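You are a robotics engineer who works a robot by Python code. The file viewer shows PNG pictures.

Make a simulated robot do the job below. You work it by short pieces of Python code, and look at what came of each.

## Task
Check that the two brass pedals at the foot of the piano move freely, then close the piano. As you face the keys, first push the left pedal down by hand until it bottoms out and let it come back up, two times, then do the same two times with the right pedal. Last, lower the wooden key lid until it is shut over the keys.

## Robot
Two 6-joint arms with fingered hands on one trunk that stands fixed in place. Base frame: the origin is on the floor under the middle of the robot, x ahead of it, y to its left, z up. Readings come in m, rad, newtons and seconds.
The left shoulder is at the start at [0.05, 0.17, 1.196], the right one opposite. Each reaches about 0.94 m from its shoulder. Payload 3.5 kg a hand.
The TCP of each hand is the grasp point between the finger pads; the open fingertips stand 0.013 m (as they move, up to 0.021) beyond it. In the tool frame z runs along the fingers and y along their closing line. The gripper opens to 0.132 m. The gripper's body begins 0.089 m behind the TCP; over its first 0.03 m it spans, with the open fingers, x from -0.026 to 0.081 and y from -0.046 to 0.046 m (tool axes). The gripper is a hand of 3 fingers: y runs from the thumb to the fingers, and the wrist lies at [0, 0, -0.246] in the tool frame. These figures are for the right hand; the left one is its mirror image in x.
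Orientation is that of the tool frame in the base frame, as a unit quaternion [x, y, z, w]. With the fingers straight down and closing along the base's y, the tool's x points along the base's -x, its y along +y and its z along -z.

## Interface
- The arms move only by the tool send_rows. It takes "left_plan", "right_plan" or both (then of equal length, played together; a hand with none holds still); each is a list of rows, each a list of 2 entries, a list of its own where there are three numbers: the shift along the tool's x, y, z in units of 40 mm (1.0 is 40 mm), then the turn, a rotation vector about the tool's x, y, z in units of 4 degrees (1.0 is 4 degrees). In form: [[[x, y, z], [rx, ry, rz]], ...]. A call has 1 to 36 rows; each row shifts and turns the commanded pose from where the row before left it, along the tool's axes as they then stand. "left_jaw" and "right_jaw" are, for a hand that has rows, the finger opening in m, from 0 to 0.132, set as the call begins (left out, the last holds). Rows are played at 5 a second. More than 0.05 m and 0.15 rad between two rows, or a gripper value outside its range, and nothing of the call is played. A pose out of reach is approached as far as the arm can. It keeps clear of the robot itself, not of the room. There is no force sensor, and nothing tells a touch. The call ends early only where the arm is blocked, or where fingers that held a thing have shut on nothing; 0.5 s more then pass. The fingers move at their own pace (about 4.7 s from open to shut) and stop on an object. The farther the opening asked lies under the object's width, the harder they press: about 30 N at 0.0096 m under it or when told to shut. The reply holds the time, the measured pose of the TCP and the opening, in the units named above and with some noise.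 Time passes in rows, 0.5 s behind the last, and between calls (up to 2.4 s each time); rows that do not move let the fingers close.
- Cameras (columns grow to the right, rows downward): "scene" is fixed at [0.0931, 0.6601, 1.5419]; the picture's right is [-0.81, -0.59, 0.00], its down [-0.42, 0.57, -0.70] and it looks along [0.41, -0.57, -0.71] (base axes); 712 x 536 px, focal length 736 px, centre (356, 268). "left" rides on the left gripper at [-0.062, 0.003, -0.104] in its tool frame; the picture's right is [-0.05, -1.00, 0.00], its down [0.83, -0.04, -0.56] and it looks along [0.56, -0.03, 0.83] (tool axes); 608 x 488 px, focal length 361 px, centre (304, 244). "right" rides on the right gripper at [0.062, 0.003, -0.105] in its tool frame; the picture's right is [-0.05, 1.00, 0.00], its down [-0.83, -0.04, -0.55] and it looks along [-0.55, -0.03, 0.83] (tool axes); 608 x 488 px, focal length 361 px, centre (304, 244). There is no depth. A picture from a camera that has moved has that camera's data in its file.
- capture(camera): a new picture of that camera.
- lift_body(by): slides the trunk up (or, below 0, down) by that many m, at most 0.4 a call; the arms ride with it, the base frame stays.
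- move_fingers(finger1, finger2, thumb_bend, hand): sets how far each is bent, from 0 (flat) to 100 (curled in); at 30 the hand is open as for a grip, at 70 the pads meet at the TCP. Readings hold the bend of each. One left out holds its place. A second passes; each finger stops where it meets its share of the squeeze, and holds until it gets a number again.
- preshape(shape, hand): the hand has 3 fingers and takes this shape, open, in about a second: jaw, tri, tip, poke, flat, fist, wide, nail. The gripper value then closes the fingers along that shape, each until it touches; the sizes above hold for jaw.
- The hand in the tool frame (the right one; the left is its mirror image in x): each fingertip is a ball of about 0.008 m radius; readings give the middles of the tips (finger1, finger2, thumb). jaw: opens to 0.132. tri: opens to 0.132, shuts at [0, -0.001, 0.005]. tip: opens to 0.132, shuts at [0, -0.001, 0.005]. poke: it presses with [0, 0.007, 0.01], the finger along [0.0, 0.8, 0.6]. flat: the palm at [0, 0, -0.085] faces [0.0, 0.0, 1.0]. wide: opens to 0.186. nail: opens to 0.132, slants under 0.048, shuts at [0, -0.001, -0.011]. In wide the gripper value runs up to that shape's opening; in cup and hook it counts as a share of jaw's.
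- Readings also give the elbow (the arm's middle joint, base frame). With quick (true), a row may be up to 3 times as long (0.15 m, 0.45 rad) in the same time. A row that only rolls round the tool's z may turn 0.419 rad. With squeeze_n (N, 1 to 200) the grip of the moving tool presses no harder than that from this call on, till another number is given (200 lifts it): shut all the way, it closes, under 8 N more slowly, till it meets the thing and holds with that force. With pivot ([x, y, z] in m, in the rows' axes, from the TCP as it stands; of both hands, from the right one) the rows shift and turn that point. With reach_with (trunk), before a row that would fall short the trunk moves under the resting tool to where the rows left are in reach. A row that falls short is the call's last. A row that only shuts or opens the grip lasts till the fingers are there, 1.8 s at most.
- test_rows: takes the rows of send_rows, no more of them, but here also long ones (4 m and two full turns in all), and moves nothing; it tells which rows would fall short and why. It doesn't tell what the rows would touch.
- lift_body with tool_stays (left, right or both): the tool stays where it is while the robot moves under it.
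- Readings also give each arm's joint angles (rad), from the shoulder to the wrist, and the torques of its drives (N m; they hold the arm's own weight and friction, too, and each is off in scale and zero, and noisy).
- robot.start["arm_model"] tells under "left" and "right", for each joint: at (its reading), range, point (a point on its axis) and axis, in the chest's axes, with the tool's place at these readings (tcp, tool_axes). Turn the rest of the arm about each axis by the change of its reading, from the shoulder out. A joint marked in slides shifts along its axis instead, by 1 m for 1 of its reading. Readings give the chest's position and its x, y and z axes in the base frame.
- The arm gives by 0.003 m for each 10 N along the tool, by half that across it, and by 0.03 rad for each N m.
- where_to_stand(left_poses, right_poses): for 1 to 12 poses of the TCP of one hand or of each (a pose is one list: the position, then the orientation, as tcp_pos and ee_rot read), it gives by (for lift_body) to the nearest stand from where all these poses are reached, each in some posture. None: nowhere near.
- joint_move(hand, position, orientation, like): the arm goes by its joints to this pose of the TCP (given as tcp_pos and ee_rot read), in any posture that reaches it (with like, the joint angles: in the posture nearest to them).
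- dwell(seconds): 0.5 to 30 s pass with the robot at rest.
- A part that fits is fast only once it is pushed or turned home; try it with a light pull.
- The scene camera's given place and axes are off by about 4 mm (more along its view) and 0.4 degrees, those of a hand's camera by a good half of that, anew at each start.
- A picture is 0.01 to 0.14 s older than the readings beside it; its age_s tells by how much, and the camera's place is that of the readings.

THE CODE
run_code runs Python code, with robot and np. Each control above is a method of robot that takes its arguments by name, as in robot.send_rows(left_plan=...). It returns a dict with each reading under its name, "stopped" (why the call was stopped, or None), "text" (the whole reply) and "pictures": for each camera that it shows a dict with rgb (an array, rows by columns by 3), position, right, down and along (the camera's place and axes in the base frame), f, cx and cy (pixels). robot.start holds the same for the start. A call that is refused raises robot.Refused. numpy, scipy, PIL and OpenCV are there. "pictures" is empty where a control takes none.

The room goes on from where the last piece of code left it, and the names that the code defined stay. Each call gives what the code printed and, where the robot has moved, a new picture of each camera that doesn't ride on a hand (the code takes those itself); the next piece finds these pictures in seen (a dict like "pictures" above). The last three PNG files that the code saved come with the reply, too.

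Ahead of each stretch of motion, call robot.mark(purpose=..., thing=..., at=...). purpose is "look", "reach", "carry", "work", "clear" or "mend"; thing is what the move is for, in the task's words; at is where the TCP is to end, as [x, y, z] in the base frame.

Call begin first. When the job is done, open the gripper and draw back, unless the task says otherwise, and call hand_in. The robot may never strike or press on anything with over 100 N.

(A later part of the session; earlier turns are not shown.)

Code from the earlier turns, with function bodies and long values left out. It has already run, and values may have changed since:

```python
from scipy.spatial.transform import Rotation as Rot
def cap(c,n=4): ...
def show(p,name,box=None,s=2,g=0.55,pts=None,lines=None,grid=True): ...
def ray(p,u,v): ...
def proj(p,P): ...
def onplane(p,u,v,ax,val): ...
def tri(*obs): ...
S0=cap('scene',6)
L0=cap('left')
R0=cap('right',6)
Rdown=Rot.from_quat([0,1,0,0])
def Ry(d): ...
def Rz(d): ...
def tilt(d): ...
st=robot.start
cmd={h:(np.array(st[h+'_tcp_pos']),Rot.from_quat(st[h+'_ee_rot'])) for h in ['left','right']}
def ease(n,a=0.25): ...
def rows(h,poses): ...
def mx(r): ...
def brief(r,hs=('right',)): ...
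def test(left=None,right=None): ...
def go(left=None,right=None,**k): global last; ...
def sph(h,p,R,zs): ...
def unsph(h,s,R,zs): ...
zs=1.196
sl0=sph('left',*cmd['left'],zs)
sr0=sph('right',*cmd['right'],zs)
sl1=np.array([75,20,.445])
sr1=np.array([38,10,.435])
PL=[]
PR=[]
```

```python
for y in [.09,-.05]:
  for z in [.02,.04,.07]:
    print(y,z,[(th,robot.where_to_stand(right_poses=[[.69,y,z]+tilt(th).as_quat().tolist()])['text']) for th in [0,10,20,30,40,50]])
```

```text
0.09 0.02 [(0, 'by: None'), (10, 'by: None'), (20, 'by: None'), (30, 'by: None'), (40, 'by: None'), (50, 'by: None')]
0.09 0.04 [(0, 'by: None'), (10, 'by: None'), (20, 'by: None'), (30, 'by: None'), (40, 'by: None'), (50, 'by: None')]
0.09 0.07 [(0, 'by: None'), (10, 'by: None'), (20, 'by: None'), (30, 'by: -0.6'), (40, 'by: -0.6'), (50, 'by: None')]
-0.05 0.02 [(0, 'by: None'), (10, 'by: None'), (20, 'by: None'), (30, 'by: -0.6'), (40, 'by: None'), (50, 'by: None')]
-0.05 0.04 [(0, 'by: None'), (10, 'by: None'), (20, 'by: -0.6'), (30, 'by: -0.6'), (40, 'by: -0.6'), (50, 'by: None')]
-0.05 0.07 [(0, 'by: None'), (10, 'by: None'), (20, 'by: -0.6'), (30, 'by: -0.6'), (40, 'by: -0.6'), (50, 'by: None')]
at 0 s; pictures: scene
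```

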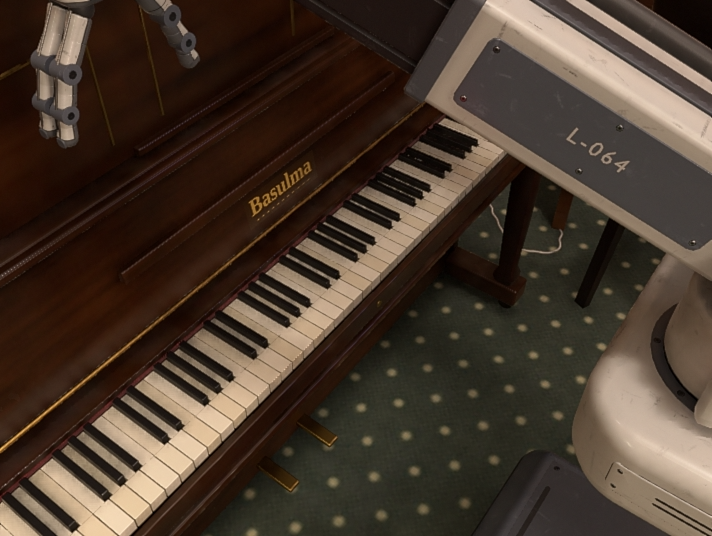

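```python
for y,z,th in [(.09,.04,20),(.09,.02,25),(-.05,.02,20)]:
    test(right=[(np.array([.69,y,z]),tilt(th))]);print()
```

```text
R max (np.float64(1.1604379345747018), np.float64(0.34906585039886595))
right hand would fall short: row 1 (row 1: the arm would meet the robot's body; short by 0.539 m and 0.157 rad; the last pose is in reach with the trunk moved by -0.6 m; with reach_with the robot looks for a place from which the rows are in reach)
right fingertips at the last pose, as now bent (base frame): [[0.68, 0.164, 0.032], [0.703, 0.164, 0.04], [0.691, 0.015, 0.037]]

R max (np.float64(1.1796915698605293), np.float64(0.43633231299858233))
right hand would fall short: row 1 (row 1: the arm would meet the robot's body; short by 0.571 m and 0.209 rad; the last pose is in reach with the trunk moved by -0.6 m; with reach_with the robot looks for a place from which the rows are in reach)
right fingertips at the last pose, as now bent (base frame): [[0.681, 0.164, 0.011], [0.703, 0.164, 0.021], [0.692, 0.015, 0.017]]

R max (np.float64(1.1579154545993418), np.float64(0.34906585039886595))
right hand would fall short: row 1 (row 1: the arm would meet the robot's body; short by 0.53 m and 0.157 rad; the last pose is in reach with the trunk moved by -0.65 m; with reach_with the robot looks for a place from which the rows are in reach)
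right fingertips at the last pose, as now bent (base frame): [[0.68, 0.024, 0.012], [0.703, 0.024, 0.02], [0.691, -0.125, 0.017]]
at 0 s; pictures: scene
```

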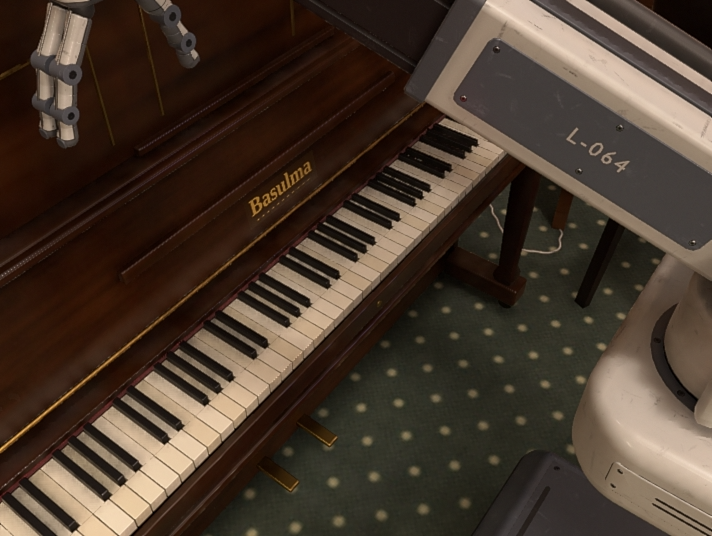

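```python
robot.mark(purpose="reach",thing="left pedal",at=[0.69,0.09,0.10])
r=go(PL,PR)
S1=cap('scene',6);R1=cap('right',6);L1=cap('left')
show(R1,'r.png');show(L1,'l.png')
```

```text
t 5.6 stopped None chest [0.0006, -0.0002, 1.194]
left tcp [0.1561, 0.5736, 1.1038] cmd [0.1582 0.5739 1.1022] rot err [ 0.1  -0.05 -0.28] w 0.1315 bend [30.0, 30.0, 30.0]
  q [1.314, 1.929, 0.0, 0.024, 0.0, -1.925, 2.435] tau [0.16, 8.1, 0.05, 6.03, -0.13, -0.05, -0.08] tips [[-0.0111, 0.0746, 0.0048], [0.0117, 0.0741, 0.0046], [-0.0003, -0.0752, 0.0036]]
right tcp [0.4288, 0.0928, 1.0295] cmd [0.4303 0.0937 1.0293] rot err [0.23 0.02 0.02] w 0.1318 bend [30.0, 30.0, 30.0]
  q [-0.661, 1.752, 0.0, 0.012, -0.103, -1.611, -0.922] tau [-0.24, 11.94, -0.78, 4.86, -0.05, 0.09, -0.01] tips [[0.0117, 0.0737, 0.0042], [-0.0117, 0.074, 0.0046], [0.0, -0.075, 0.0045]]
at 6 s; pictures: scene, r.png, l.png
```

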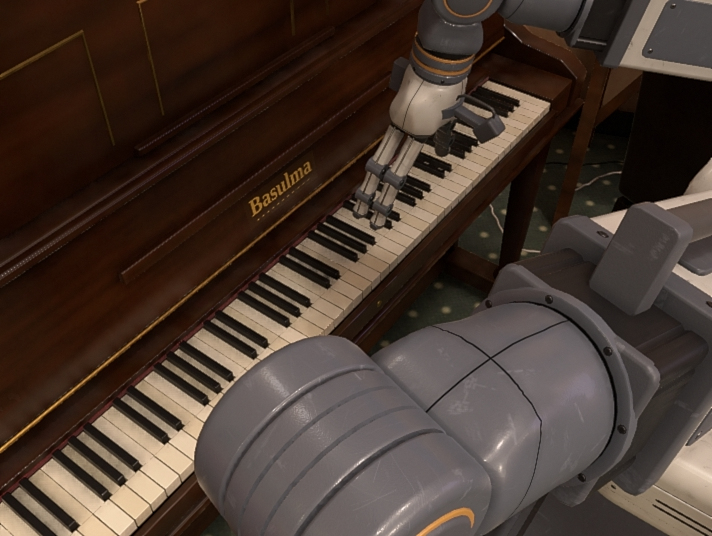

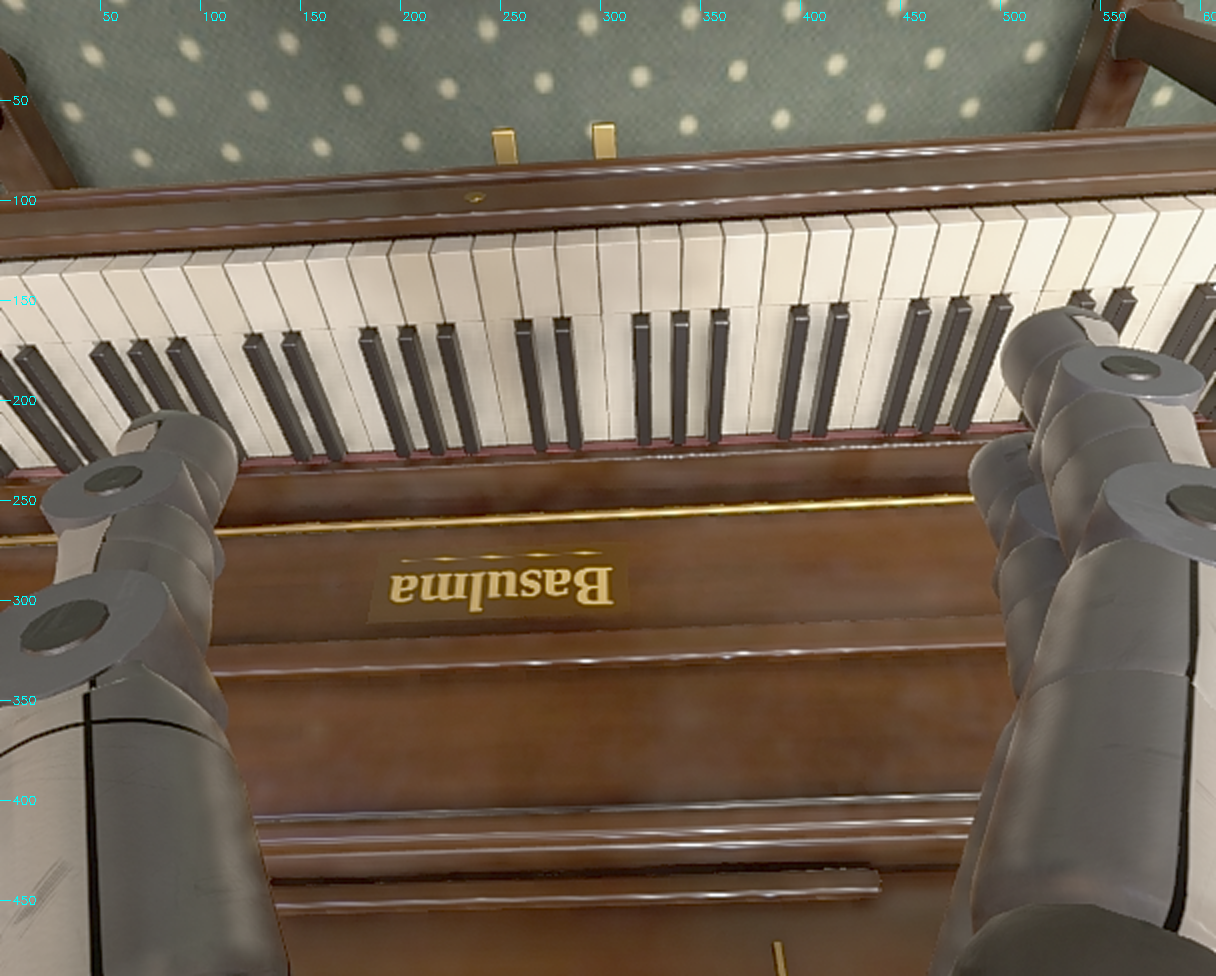

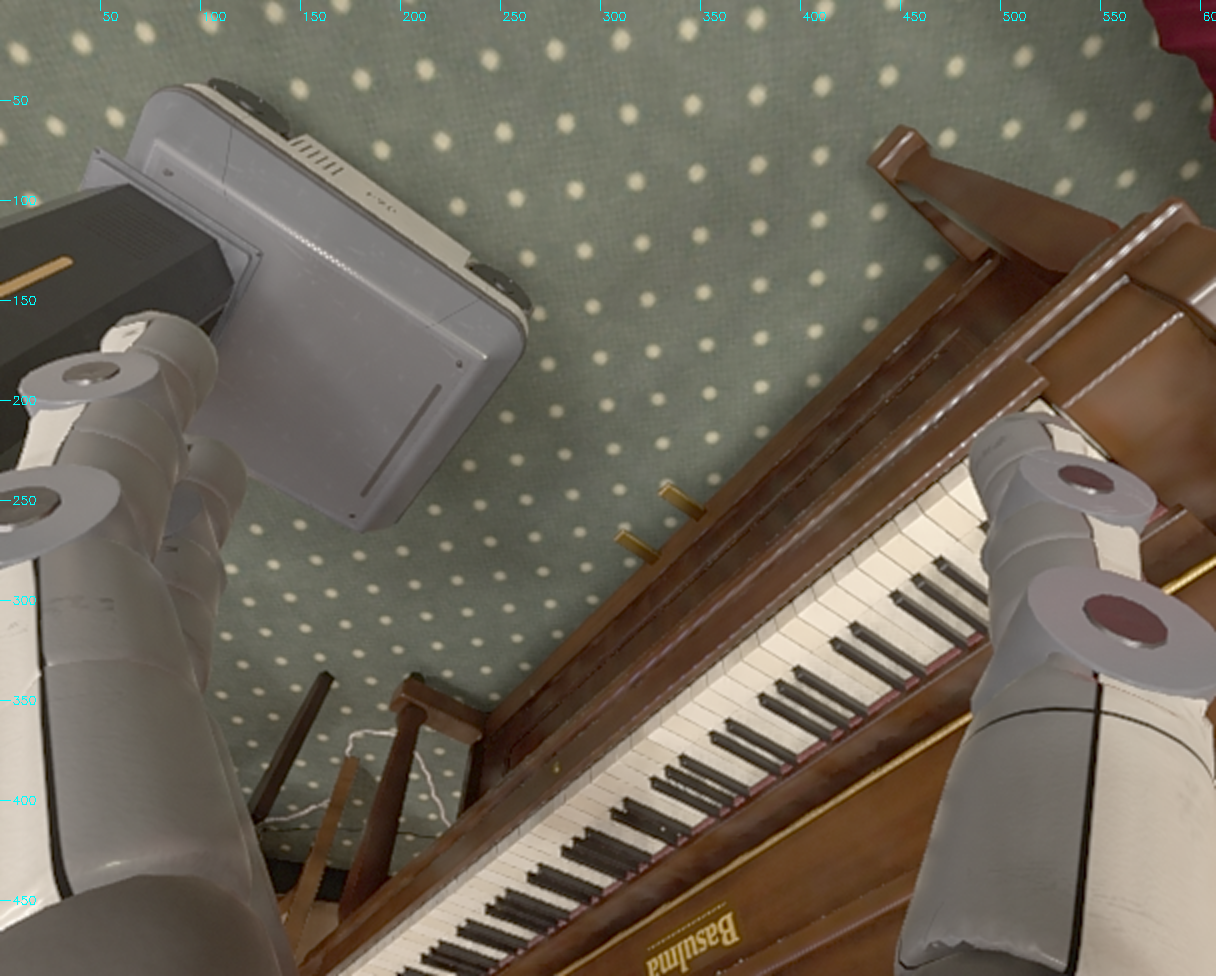

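```python
show(R1,'r.png',(320,370,480,488),7);show(R1,'r2.png',(225,45,325,125),10);show(L1,'l.png',(290,225,370,300),10)
print('L pedal front mid',tri((S0,293.7,484.8),(R1,301.5,62),(L1,332.5,244)))
print('R pedal front mid',tri((S0,333,440.3),(R1,251.5,64.5),(L1,310,267)))
print('lock',tri((S0,379,303),(R1,237.5,98.5),(L1,278,384)))
print('gold',tri((S0,163,115),(R1,388,471)))
print('rail L',tri((S0,138,150),(R1,440,444.5)))
print('a',tri((S0,312,166),(R0,389,225),(R1,195,288)))
def prof(p,u,v):
    d=ray(p,u,v);return p['position'][[0,2]],d[[0,2]]/np.linalg.norm(d[[0,2]])
def tri2(*obs):
    A=np.zeros((2,2));b=np.zeros(2)
    for o in obs:
        c,d=prof(*o);M=np.eye(2)-np.outer(d,d);A+=M;b+=M@c
    X=np.linalg.solve(A,b)
    return X,[round(float(1000*((X-prof(*o)[0])@[-prof(*o)[1][1],prof(*o)[1][0]])),1) for o in obs]
print('hinge',tri2((R0,380,206.5),(R1,300,257)),tri2((R0,380,206.5),(R1,300,257),(L1,400,412)))
print('ledge top',tri2((R0,380,254),(R1,300,330)))
print('lip1',tri2((R0,380,306.5),(R1,300,403.5)))
print('lip2',tri2((R0,380,315),(R1,300,416)))
print('lip3',tri2((R0,380,326),(R1,300,424)))
print('rail bot',tri2((R0,380,341.5),(R1,300,438)))
print('rail top',tri2((R0,380,349),(R1,300,449.5)))
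```

```text
L pedal front mid (array([0.6746, 0.0875, 0.0562]), [array([ 1.2, -1.4]), array([0.4, 0.5]), array([ 0.2, -0.7])])
R pedal front mid (array([ 0.6717, -0.0501,  0.0607]), [array([ 0.6, -1.5]), array([0.5, 0.4]), array([-0.1, -0.7])])
lock (array([0.5139, 0.0171, 0.6971]), [array([ 0.7, -2.8]), array([ 1.3, -0.5]), array([ 0.2, -1.4])])
gold (array([0.7564, 0.1604, 1.0195]), [array([ 0.1, -2.1]), array([ 1. , -2.7])])
rail L (array([0.7491, 0.2146, 1.    ]), [array([-0.1, -1.8]), array([ 0.6, -2.2])])
a (array([ 0.6968, -0.0546,  0.8301]), [array([ 0.2, -0.2]), array([-0.3, -0.2]), array([0.5, 0.3])])
hinge (array([0.6883, 0.7917]), [-0.0, 0.0]) (array([0.6869, 0.7938]), [-0.2, 0.6, -0.4])
ledge top (array([0.6984, 0.8962]), [-0.0, 0.0])
lip1 (array([0.7149, 0.971 ]), [-0.0, 0.0])
lip2 (array([0.7159, 0.9827]), [0.0, -0.0])
lip3 (array([0.73  , 0.9851]), [-0.0, 0.0])
rail bot (array([0.7454, 0.9931]), [-0.0, 0.0])
rail top (array([0.7444, 1.004 ]), [0.0, -0.0])
at 6 s; pictures: r.png, r2.png, l.png
```

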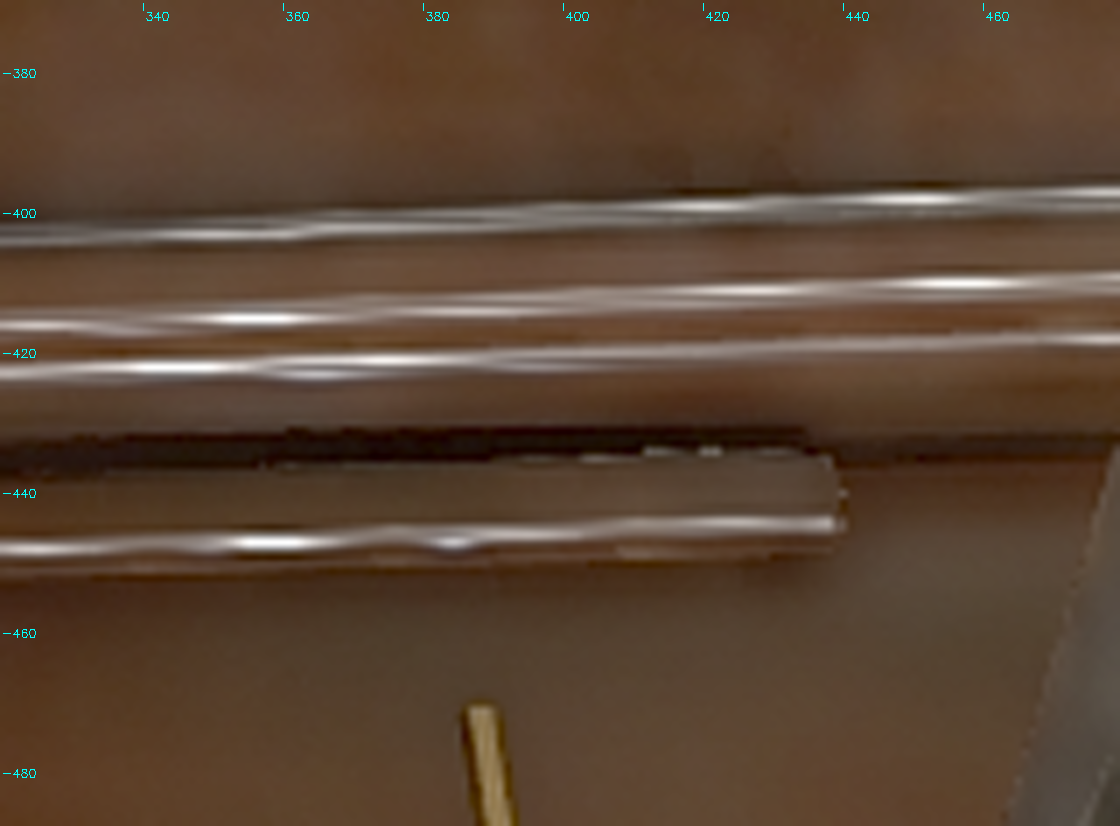

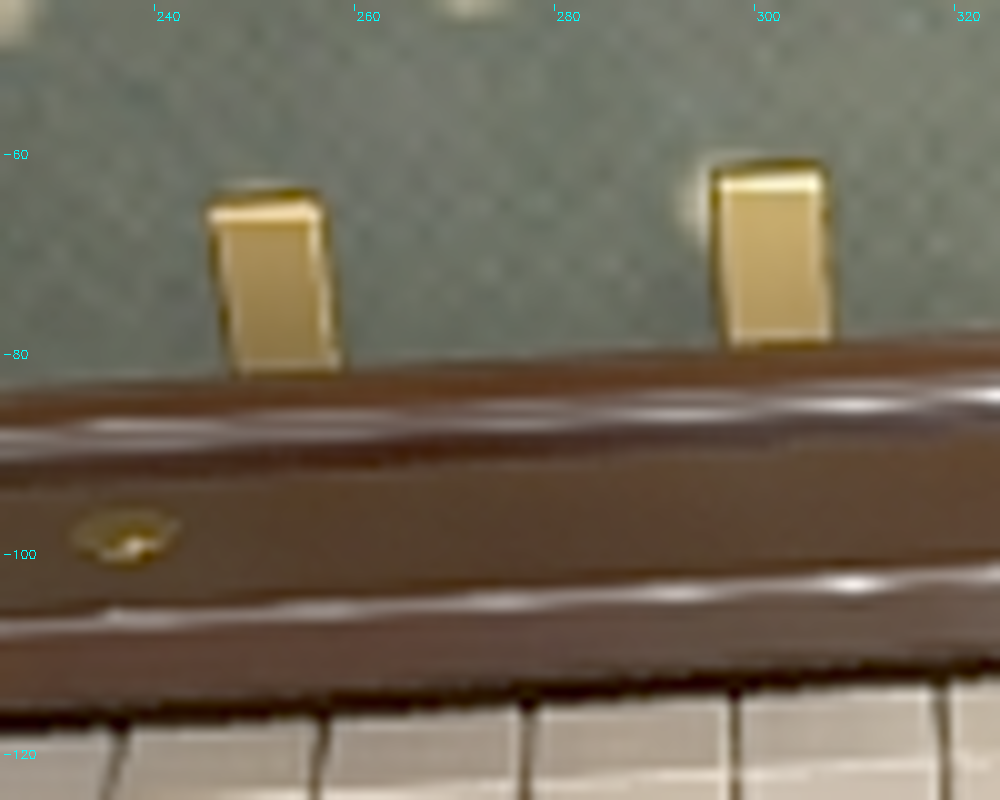

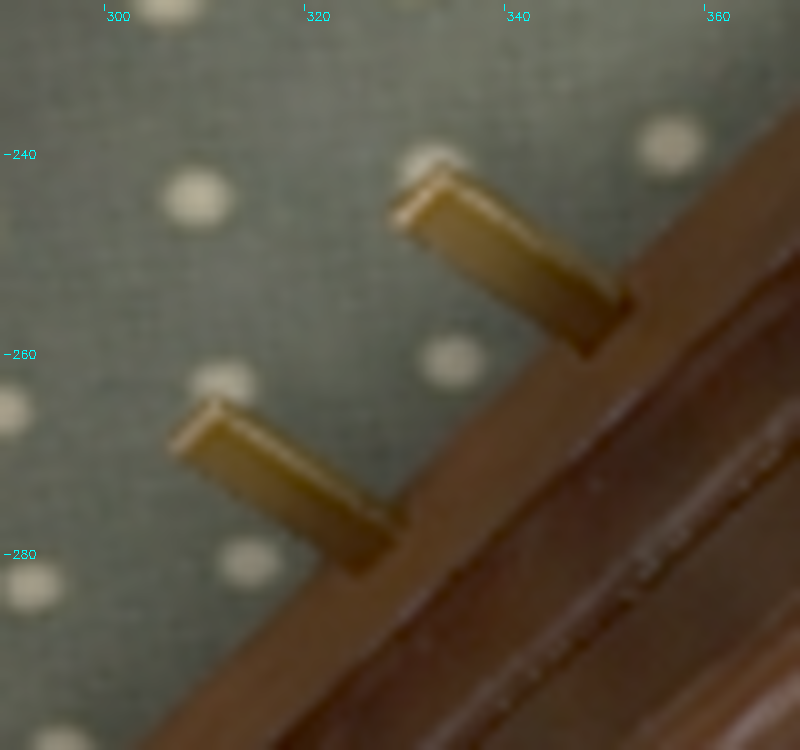

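```python
r=robot.lift_body(by=-0.32);print(r['stopped'],r['right_tcp_pos'],r['chest position'],r['t'])
if not r['stopped']:
    r=robot.lift_body(by=-0.32)
print(r['text'])
S2=cap('scene',6);R2=cap('right',6);L2=cap('left',6)
show(R2,'r.png');show(L2,'l.png');show(S2,'s.png',(330,0,610,170),5)
```

```text
None [0.4289, 0.092, 0.7093] [0.0007, 0.0002, 0.877] 10.7
t: 15.4
left_tcp_pos: [0.157, 0.5739, 0.4646]
left_ee_rot: [0.886, -0.464, 0.0, -0.001]
left_width: 0.1315
left_shape: jaw
left_bend: [30.0, 30.0, 30.0]
left_fingertips: [[-0.0111, 0.0746, 0.0048], [0.0117, 0.0741, 0.0046], [-0.0003, -0.0752, 0.0036]]
left_joint angles: [1.312, 1.927, 0.0, 0.023, 0.0, -1.923, 2.435]
left_joint torques: [-0.33, 7.9, 0.58, 6.42, -0.15, 0.15, -0.07]
left_elbow: [0.1314, 0.4824, 0.6759]
right_tcp_pos: [0.4287, 0.0929, 0.3901]
right_ee_rot: [0.0, 0.996, 0.002, 0.087]
right_width: 0.1318
right_shape: jaw
right_bend: [30.0, 30.0, 30.0]
right_fingertips: [[0.0117, 0.0737, 0.0042], [-0.0117, 0.074, 0.0046], [0.0, -0.075, 0.0045]]
right_joint angles: [-0.66, 1.747, 0.0, 0.012, -0.103, -1.607, -0.922]
right_joint torques: [-0.39, 11.27, -0.72, 4.43, -0.07, 0.19, 0.06]
right_elbow: [0.3088, 0.0298, 0.6149]
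trunk travel left (down, up): [-0.041, 0.669]
chest position: [0.0005, 0.0001, 0.5568]
chest axes: [[1.0, 0.0, -0.0003], [0.0, 1.0, -0.0008], [0.0003, 0.0008, 1.0]]
at 15 s; pictures: scene, r.png, l.png, s.png
```

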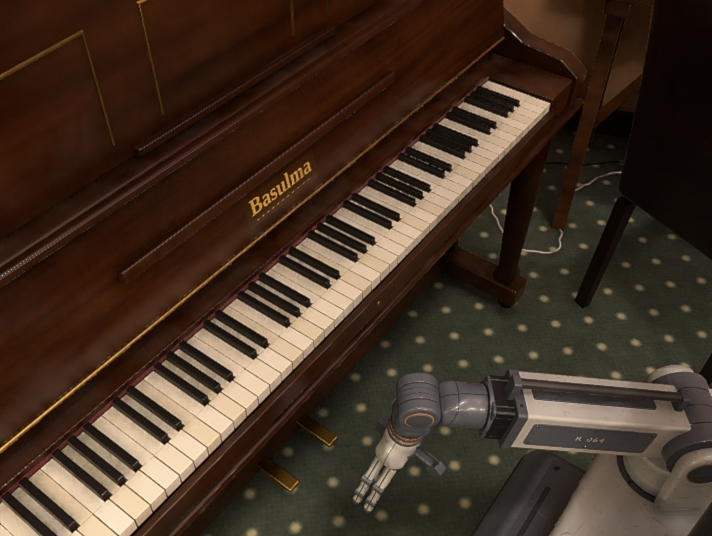

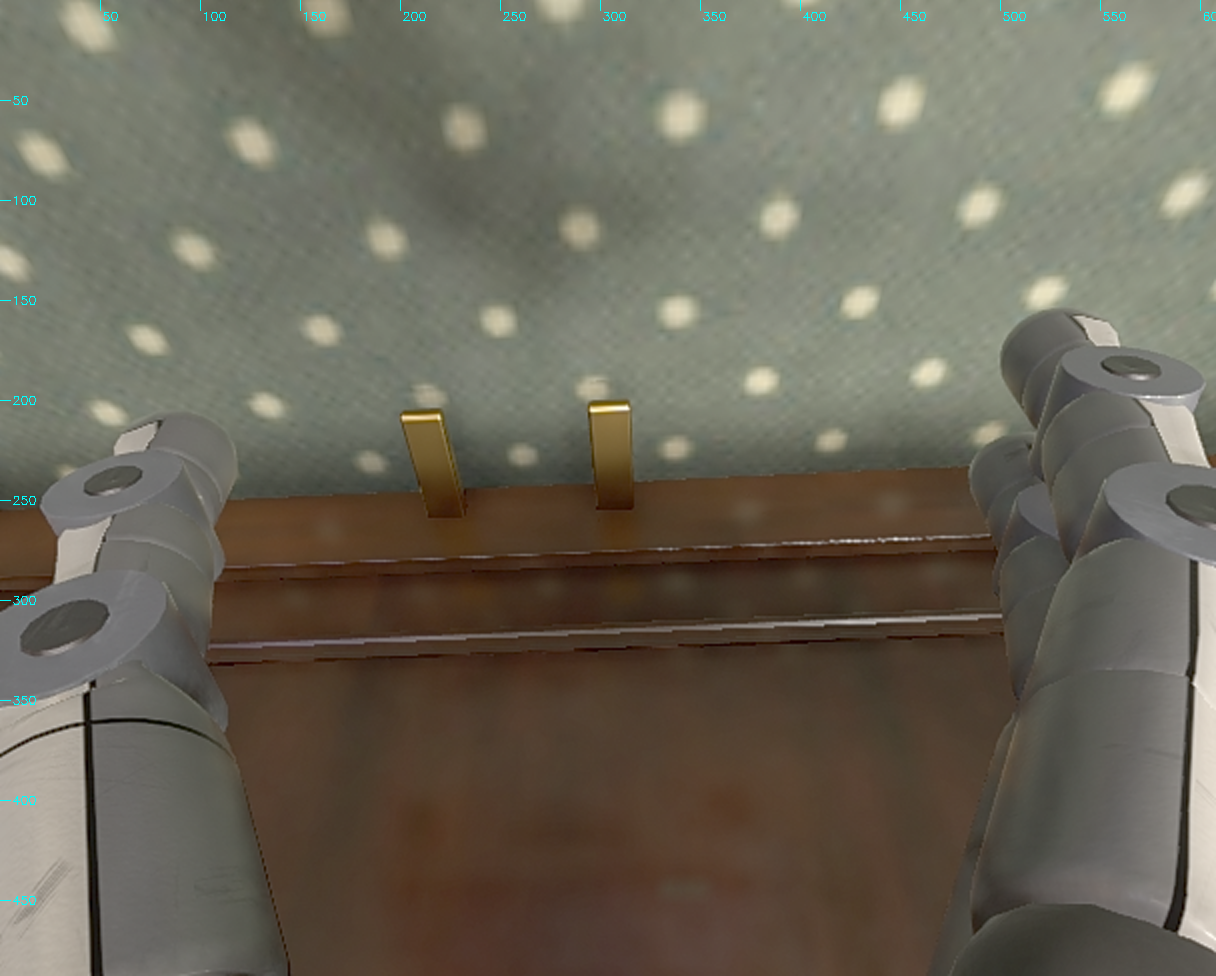

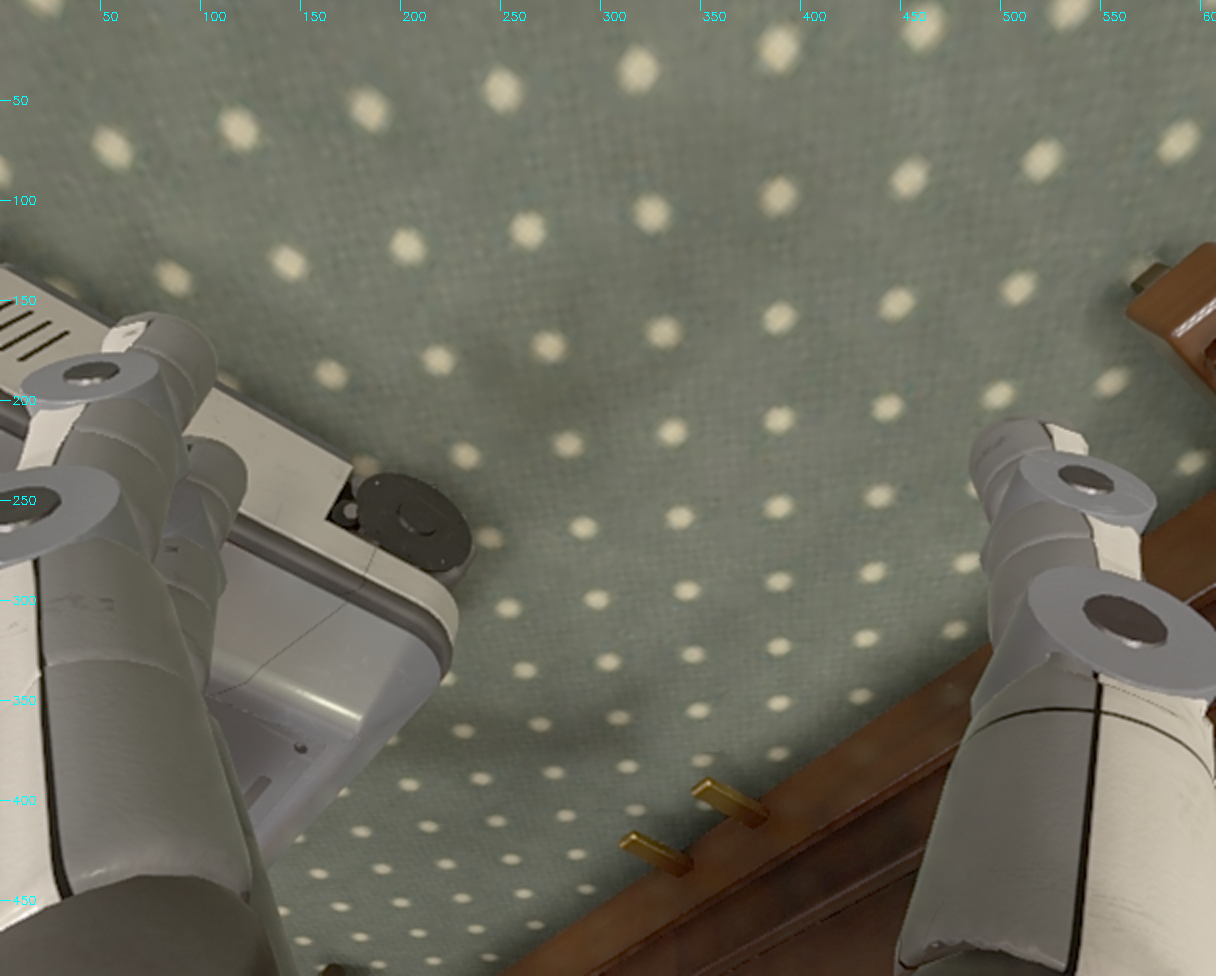

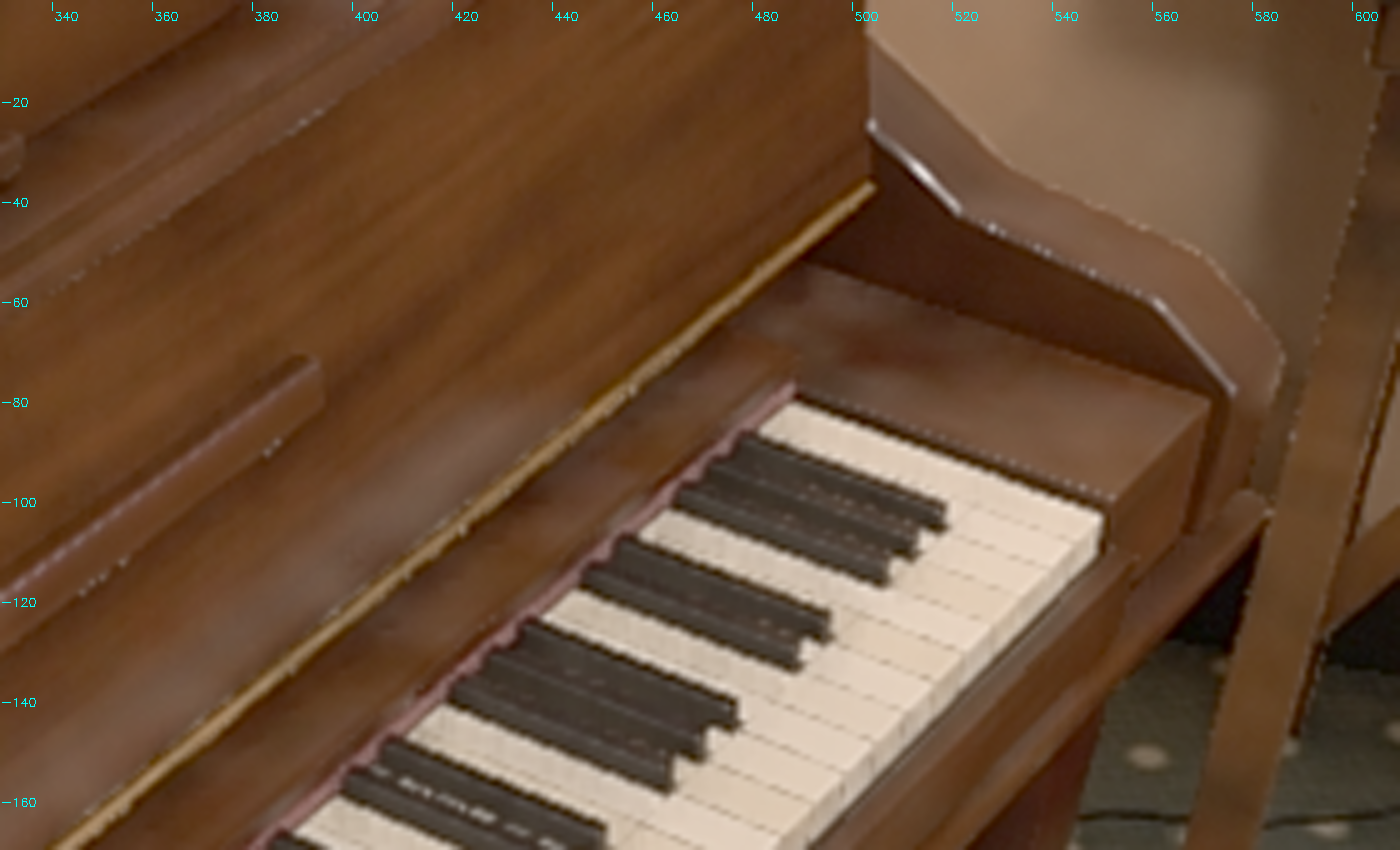

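```python
for h in cmd: cmd[h]=(cmd[h][0]-[0,0,.64],cmd[h][1])
zs-=.64
show(R2,'r.png',(185,185,335,275),8);show(L2,'l.png',(300,375,400,450),11)
print('L front',tri((R2,304.7,202.5),(R1,301.5,62.5),(L2,351,393.5),(S0,293.7,484.8)))
print('R front',tri((R2,210.7,207.5),(R1,251.2,65.5),(L2,313.5,419.5),(S0,333,440.3)))
print('L back',tri((R2,307,254.5),(L2,380,410.5),(S0,260.3,460)))
print('R back',tri((R2,223,258.5),(L2,342,435),(S0,300,417)))
print('dot',tri((R2,296,193),(L2,351,402),(S0,291,487.5)),tri((R2,261.5,227),(S0,287.5,451),(L1,334.5,260.5)))
```

```text
L front (array([0.6749, 0.0867, 0.0547]), [array([1.3, 1.1]), array([ 0.1, -0.1]), array([ 0.2, -1.2]), array([ 1.3, -1.3])])
R front (array([ 0.6734, -0.0528,  0.0557]), [array([1.3, 0.2]), array([ 0.1, -0.5]), array([ 0.3, -0.6]), array([ 0.8, -1.5])])
L back (array([0.7717, 0.0859, 0.0627]), [array([ 1.3, -0.9]), array([ 1. , -0.5]), array([ 1.4, -1.7])])
R back (array([ 0.7693, -0.0526,  0.0653]), [array([ 1.3, -1.1]), array([0.8, 0. ]), array([ 1.2, -1.2])])
dot (array([0.6679, 0.0855, 0.0641]), [array([ 9. , 10.7]), array([-1.9, -6.9]), array([ 6.6, -4.9])]) (array([0.7627, 0.0058, 0.0011]), [array([0.4, 0.2]), array([ 1.8, -1.6]), array([ 0.8, -0.8])])
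at 15 s; pictures: r.png, l.png
```

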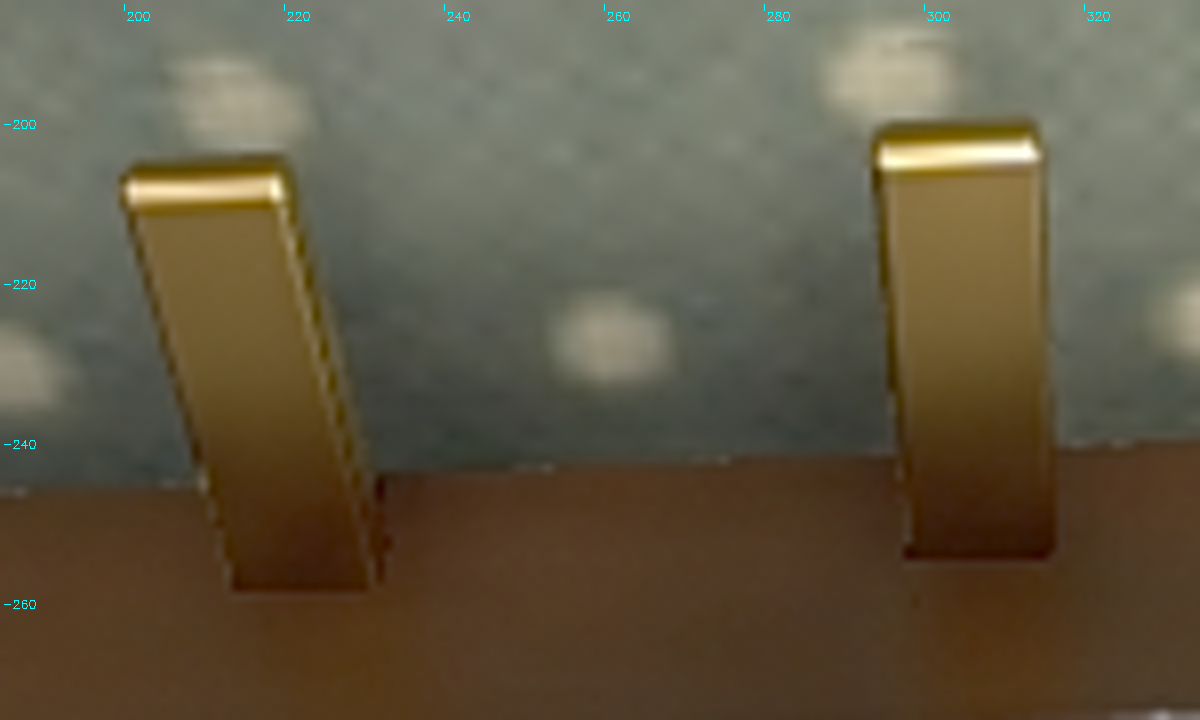

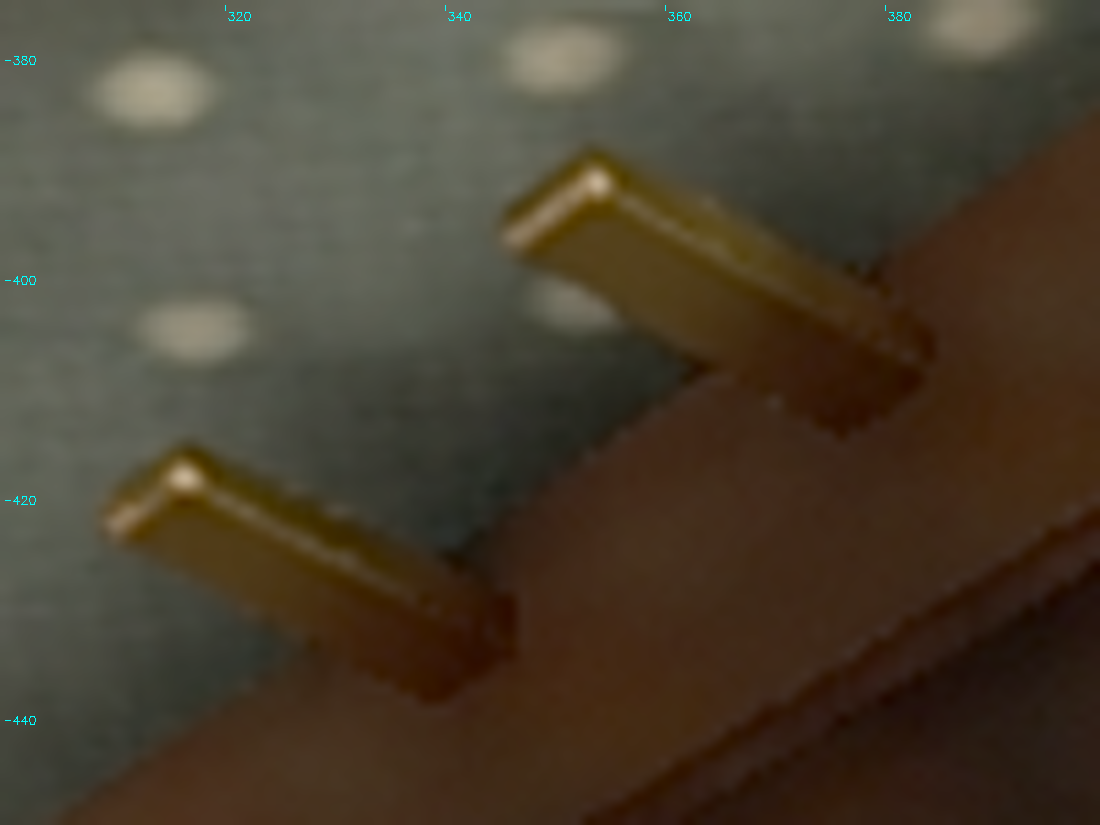

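```python
print('L front',tri((R2,304.3,204),(R1,301.5,63),(L2,350,393.6),(S0,293.5,484.5)))
print('R front',tri((R2,210,208.3),(R1,251.2,66),(L2,313.2,420),(S0,332.5,440.3)))
print('L back',tri((R2,307,254),(L2,379.5,411.3),(S0,260.3,460)))
print('R back',tri((R2,222.3,258.3),(L2,342.5,436),(S0,300,417)))
print([onplane(R2,u,v,2,.062) for u,v in [(293.6,205),(315,204),(199.8,209),(221,208)]])
```

```text
L front (array([0.6752, 0.0861, 0.0555]), [array([1.3, 0.1]), array([-0.1, -0.3]), array([ 1.2, -0.8]), array([ 1.6, -1.5])])
R front (array([ 0.6739, -0.0531,  0.0566]), [array([1.8, 0. ]), array([ 0. , -0.7]), array([ 0.7, -0.7]), array([ 1.2, -1.9])])
L back (array([0.77  , 0.086 , 0.0646]), [array([ 1.4, -0.3]), array([ 1.2, -0.8]), array([ 1.9, -1.7])])
R back (array([ 0.7689, -0.0525,  0.0668]), [array([ 1.9, -0.4]), array([ 0.3, -0.4]), array([ 1.2, -1.5])])
[array([0.6709, 0.0687, 0.062 ]), array([0.6709, 0.0999, 0.062 ]), array([ 0.67 , -0.069,  0.062]), array([ 0.67  , -0.0377,  0.062 ])]
at 15 s; pictures: none, as the robot has not moved
```

```python
from scipy.spatial.transform import Slerp
from math import comb
def bez(P,R0_,R1_,n,a=.25):
    P=np.array(P,float);k=len(P)-1;t=np.linspace(0,1,400)
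    C=sum(comb(k,i)*((1-t)**(k-i)*t**i)[:,None]*P[i] for i in range(k+1))
    L=np.r_[0,np.cumsum(np.linalg.norm(np.diff(C,axis=0),axis=1))];L/=L[-1]
    sl=Slerp([0,1],Rot.concatenate([R0_,R1_]))
    return [(np.array([np.interp(s,L,C[:,j]) for j in range(3)]),sl(min(s,1))) for s in ease(n,a)]
Rp=tilt(20)
p0,Q0=cmd['right']
P=bez([p0,[.45,.09,.25],[.69,.0825,.20],[.70,.0825,.092]],Q0,Rp,23,.35)
test(right=P+[(np.array([.70,.0825,.03]),Rp),(np.array([.70,-.056,.1]),Rp),(np.array([.70,-.056,.03]),Rp)])
tr=robot.test_rows(right_plan=rows('right',P))['text']
if tr.startswith('every'):
    robot.mark(purpose="reach",thing="left pedal",at=[0.70,0.0825,0.092])
    r=go(right=P,right_jaw=0.0)
    S3=cap('scene');R3=cap('right');L3=cap('left',6)
    show(R3,'r.png');show(L3,'l.png',(280,368,420,488),8);show(S3,'s.png',(220,380,380,520),7)
```

```text
R max (np.float64(0.1551845675316976), np.float64(0.010167539053371276))
every row is in reach
right fingertips at the last pose, as now bent (base frame): [[0.689, 0.018, 0.021], [0.712, 0.018, 0.029], [0.7, -0.131, 0.026]]
t 21.1 stopped None chest [0.0006, 0.0001, 0.5567]
right tcp [0.6996, 0.0802, 0.0924] cmd [0.7    0.0825 0.092 ] rot err [-0.09  0.08 -0.13] w 0.0 bend [73.0, 73.0, 73.0]
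  q [-0.419, 1.211, 0.0, 0.241, -0.18, -0.902, -1.061] tau [-0.26, 17.6, -0.91, -6.51, -0.15, 0.24, 0.06] tips [[0.0118, 0.0012, 0.0044], [-0.0118, 0.0005, 0.0046], [0.0001, -0.0031, 0.0015]]
at 21 s; pictures: scene, r.png, l.png, s.png
```

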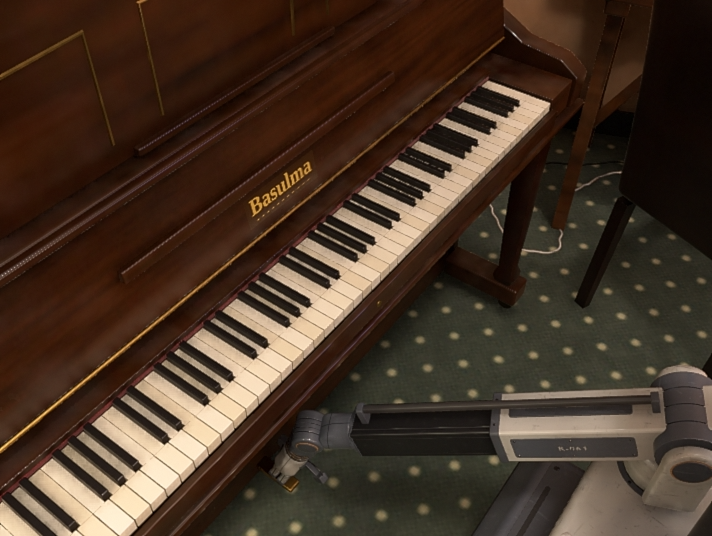

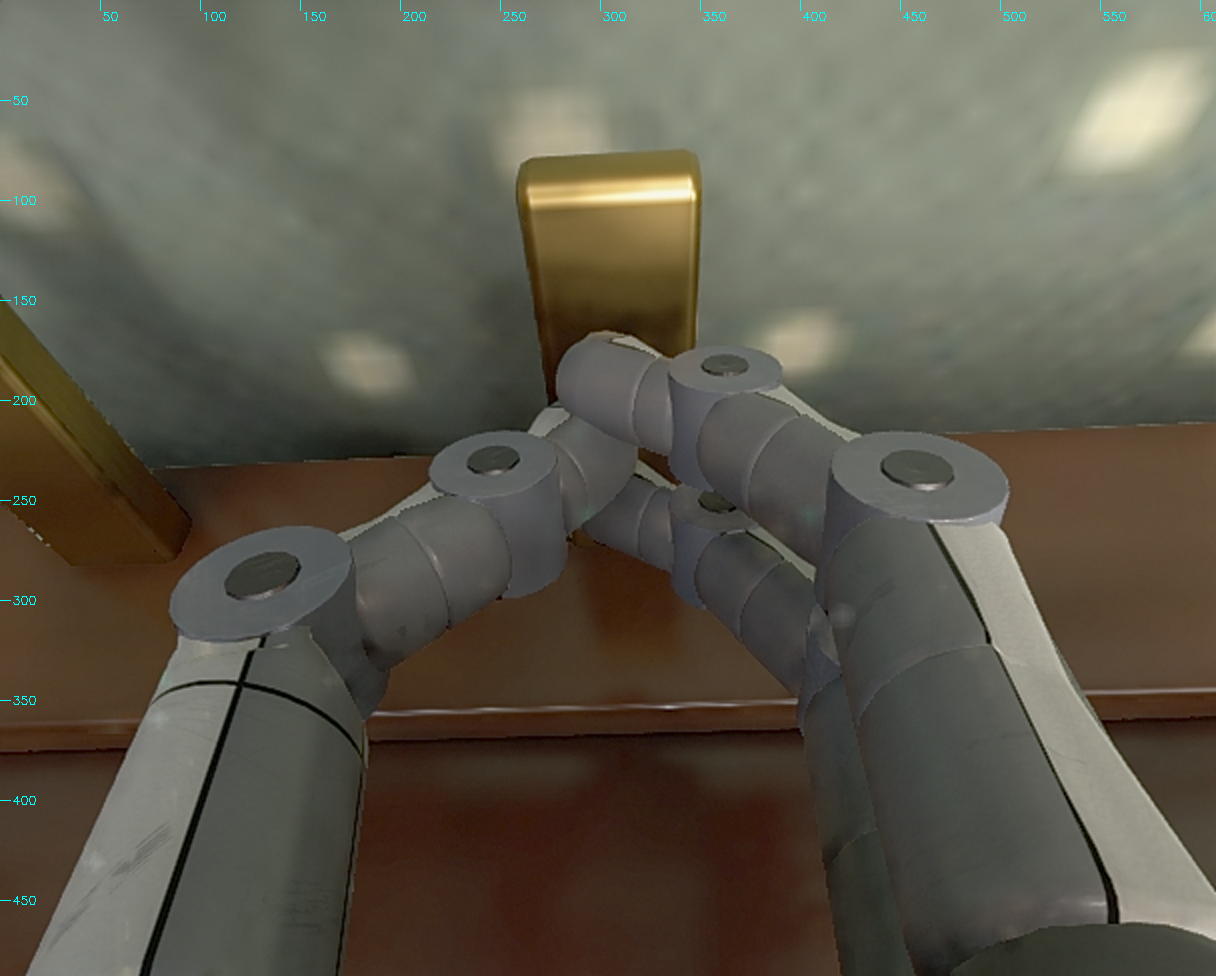

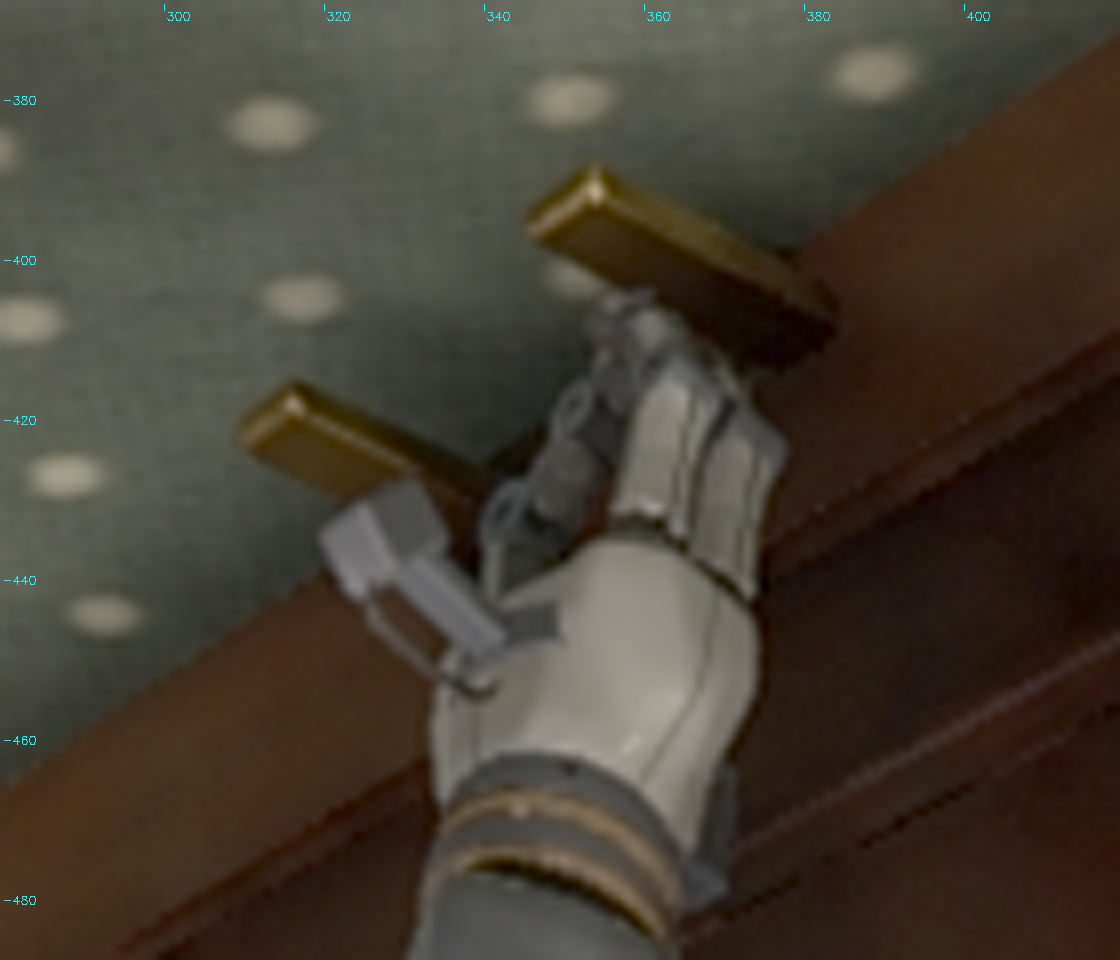

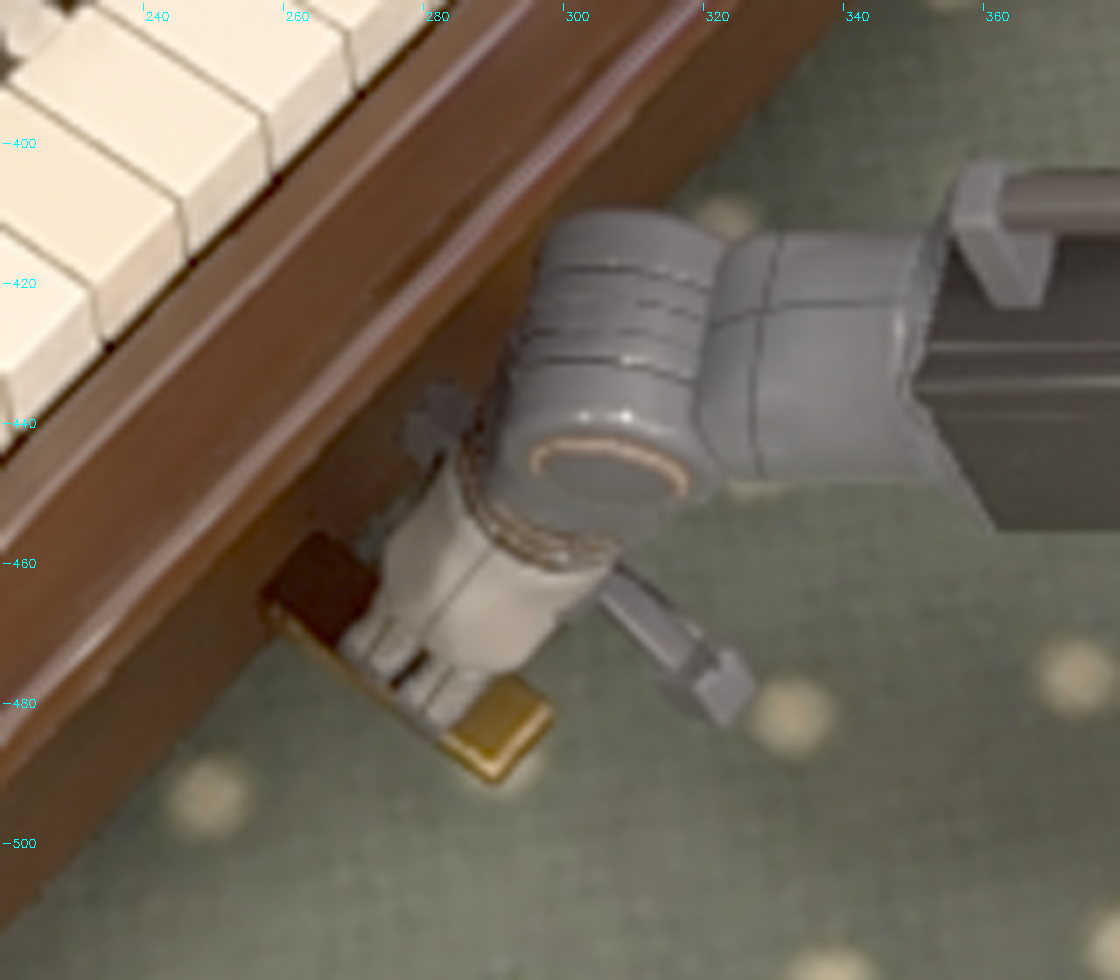

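```python
print(R3['position'])
print('front',tri((R3,304,97),(L3,350,393.6),(S3,293.5,484.5)),tri((R3,304,97),(R2,304.3,204)))
print([onplane(R3,u,v,2,.06) for u,v in [(258.5,100),(351,97),(268,170),(348.5,165)]])
print('Rped back',tri((R3,57,283),(R2,222.3,258.3)))
def blob(p,box):
    x0,y0,x1,y1=box;a=p['rgb'][y0:y1,x0:x1]
    m=(a[...,0]-a[...,2]*1.3).clip(0);m=(m-0.55*m.max()).clip(0)
    Y,X=np.mgrid[y0:y1,x0:x1];return np.array([(m*X).sum()/m.sum(),(m*Y).sum()/m.sum()])
boxes={'L':(338,370,360,400),'R':(300,398,323,426)}
ref={k:blob(L3,b) for k,b in boxes.items()};print(ref,{k:blob(L2,b) for k,b in boxes.items()})
def depth(p,k):
    X=np.array([.674,.0855 if k=='L' else -.053,.058]);J=(proj(p,X-[0,0,.02])-proj(p,X))/20
    d=blob(p,boxes[k])-ref[k];return round(float(d@J/(J@J)),1),d.round(2)
def jac(r,h='right'):
    m=robot.start['arm_model'][h];q=r[h+'_joint angles']
    R=Rot.identity();t=np.zeros(3);ax=[];pt=[]
    for i in range(7):
        a=R.apply(m['axis'][i]);p=R.apply(m['point'][i])+t;ax.append(a);pt.append(p);dq=q[i]-m['at'][i]
        if m['slides'][i]: t=t+a*dq
        elif np.linalg.norm(a)>0:
            D=Rot.from_rotvec(a*dq);t=D.apply(t-p)+p;R=D*R
    tcp=R.apply(m['tcp'])+t
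    return np.array([ax[i] if m['slides'][i] else np.cross(ax[i],tcp-pt[i]) for i in range(7)]),tcp
J,t_=jac(r);print(J,t_+r['chest position'])
tau0=np.array(r['right_joint torques'])
```

```text
[0.6057 0.0865 0.1693]
front (array([0.6748, 0.0861, 0.0552]), [array([ 4.8, -1.2]), array([ 1.2, -0.6]), array([ 1.7, -1.3])]) (array([0.6748, 0.0843, 0.0557]), [array([-0.5, -0. ]), array([0.1, 0. ])])
[array([0.6724, 0.0695, 0.06  ]), array([0.6731, 0.1   , 0.06  ]), array([0.7028, 0.0686, 0.06  ]), array([0.7023, 0.1006, 0.06  ])]
Rped back (array([ 0.7693, -0.0556,  0.0674]), [array([-0.1, -0.2]), array([0. , 0.1])])
{'L': array([352.6161, 392.3092]), 'R': array([315.9742, 420.8286])} {'L': array([352.786 , 392.8556]), 'R': array([315.2244, 419.5736])}
[[ 0.2511 -0.6487  0.0001]
 [ 0.4235  0.1888  0.6951]
 [-0.      0.      0.    ]
 [ 0.8553  0.381  -0.3512]
 [-0.0884  0.1686 -0.0325]
 [ 0.2023  0.1201  0.0729]
 [ 0.     -0.      0.    ]] [0.6986 0.0811 0.0938]
at 21 s; pictures: none, as the robot has not moved
```

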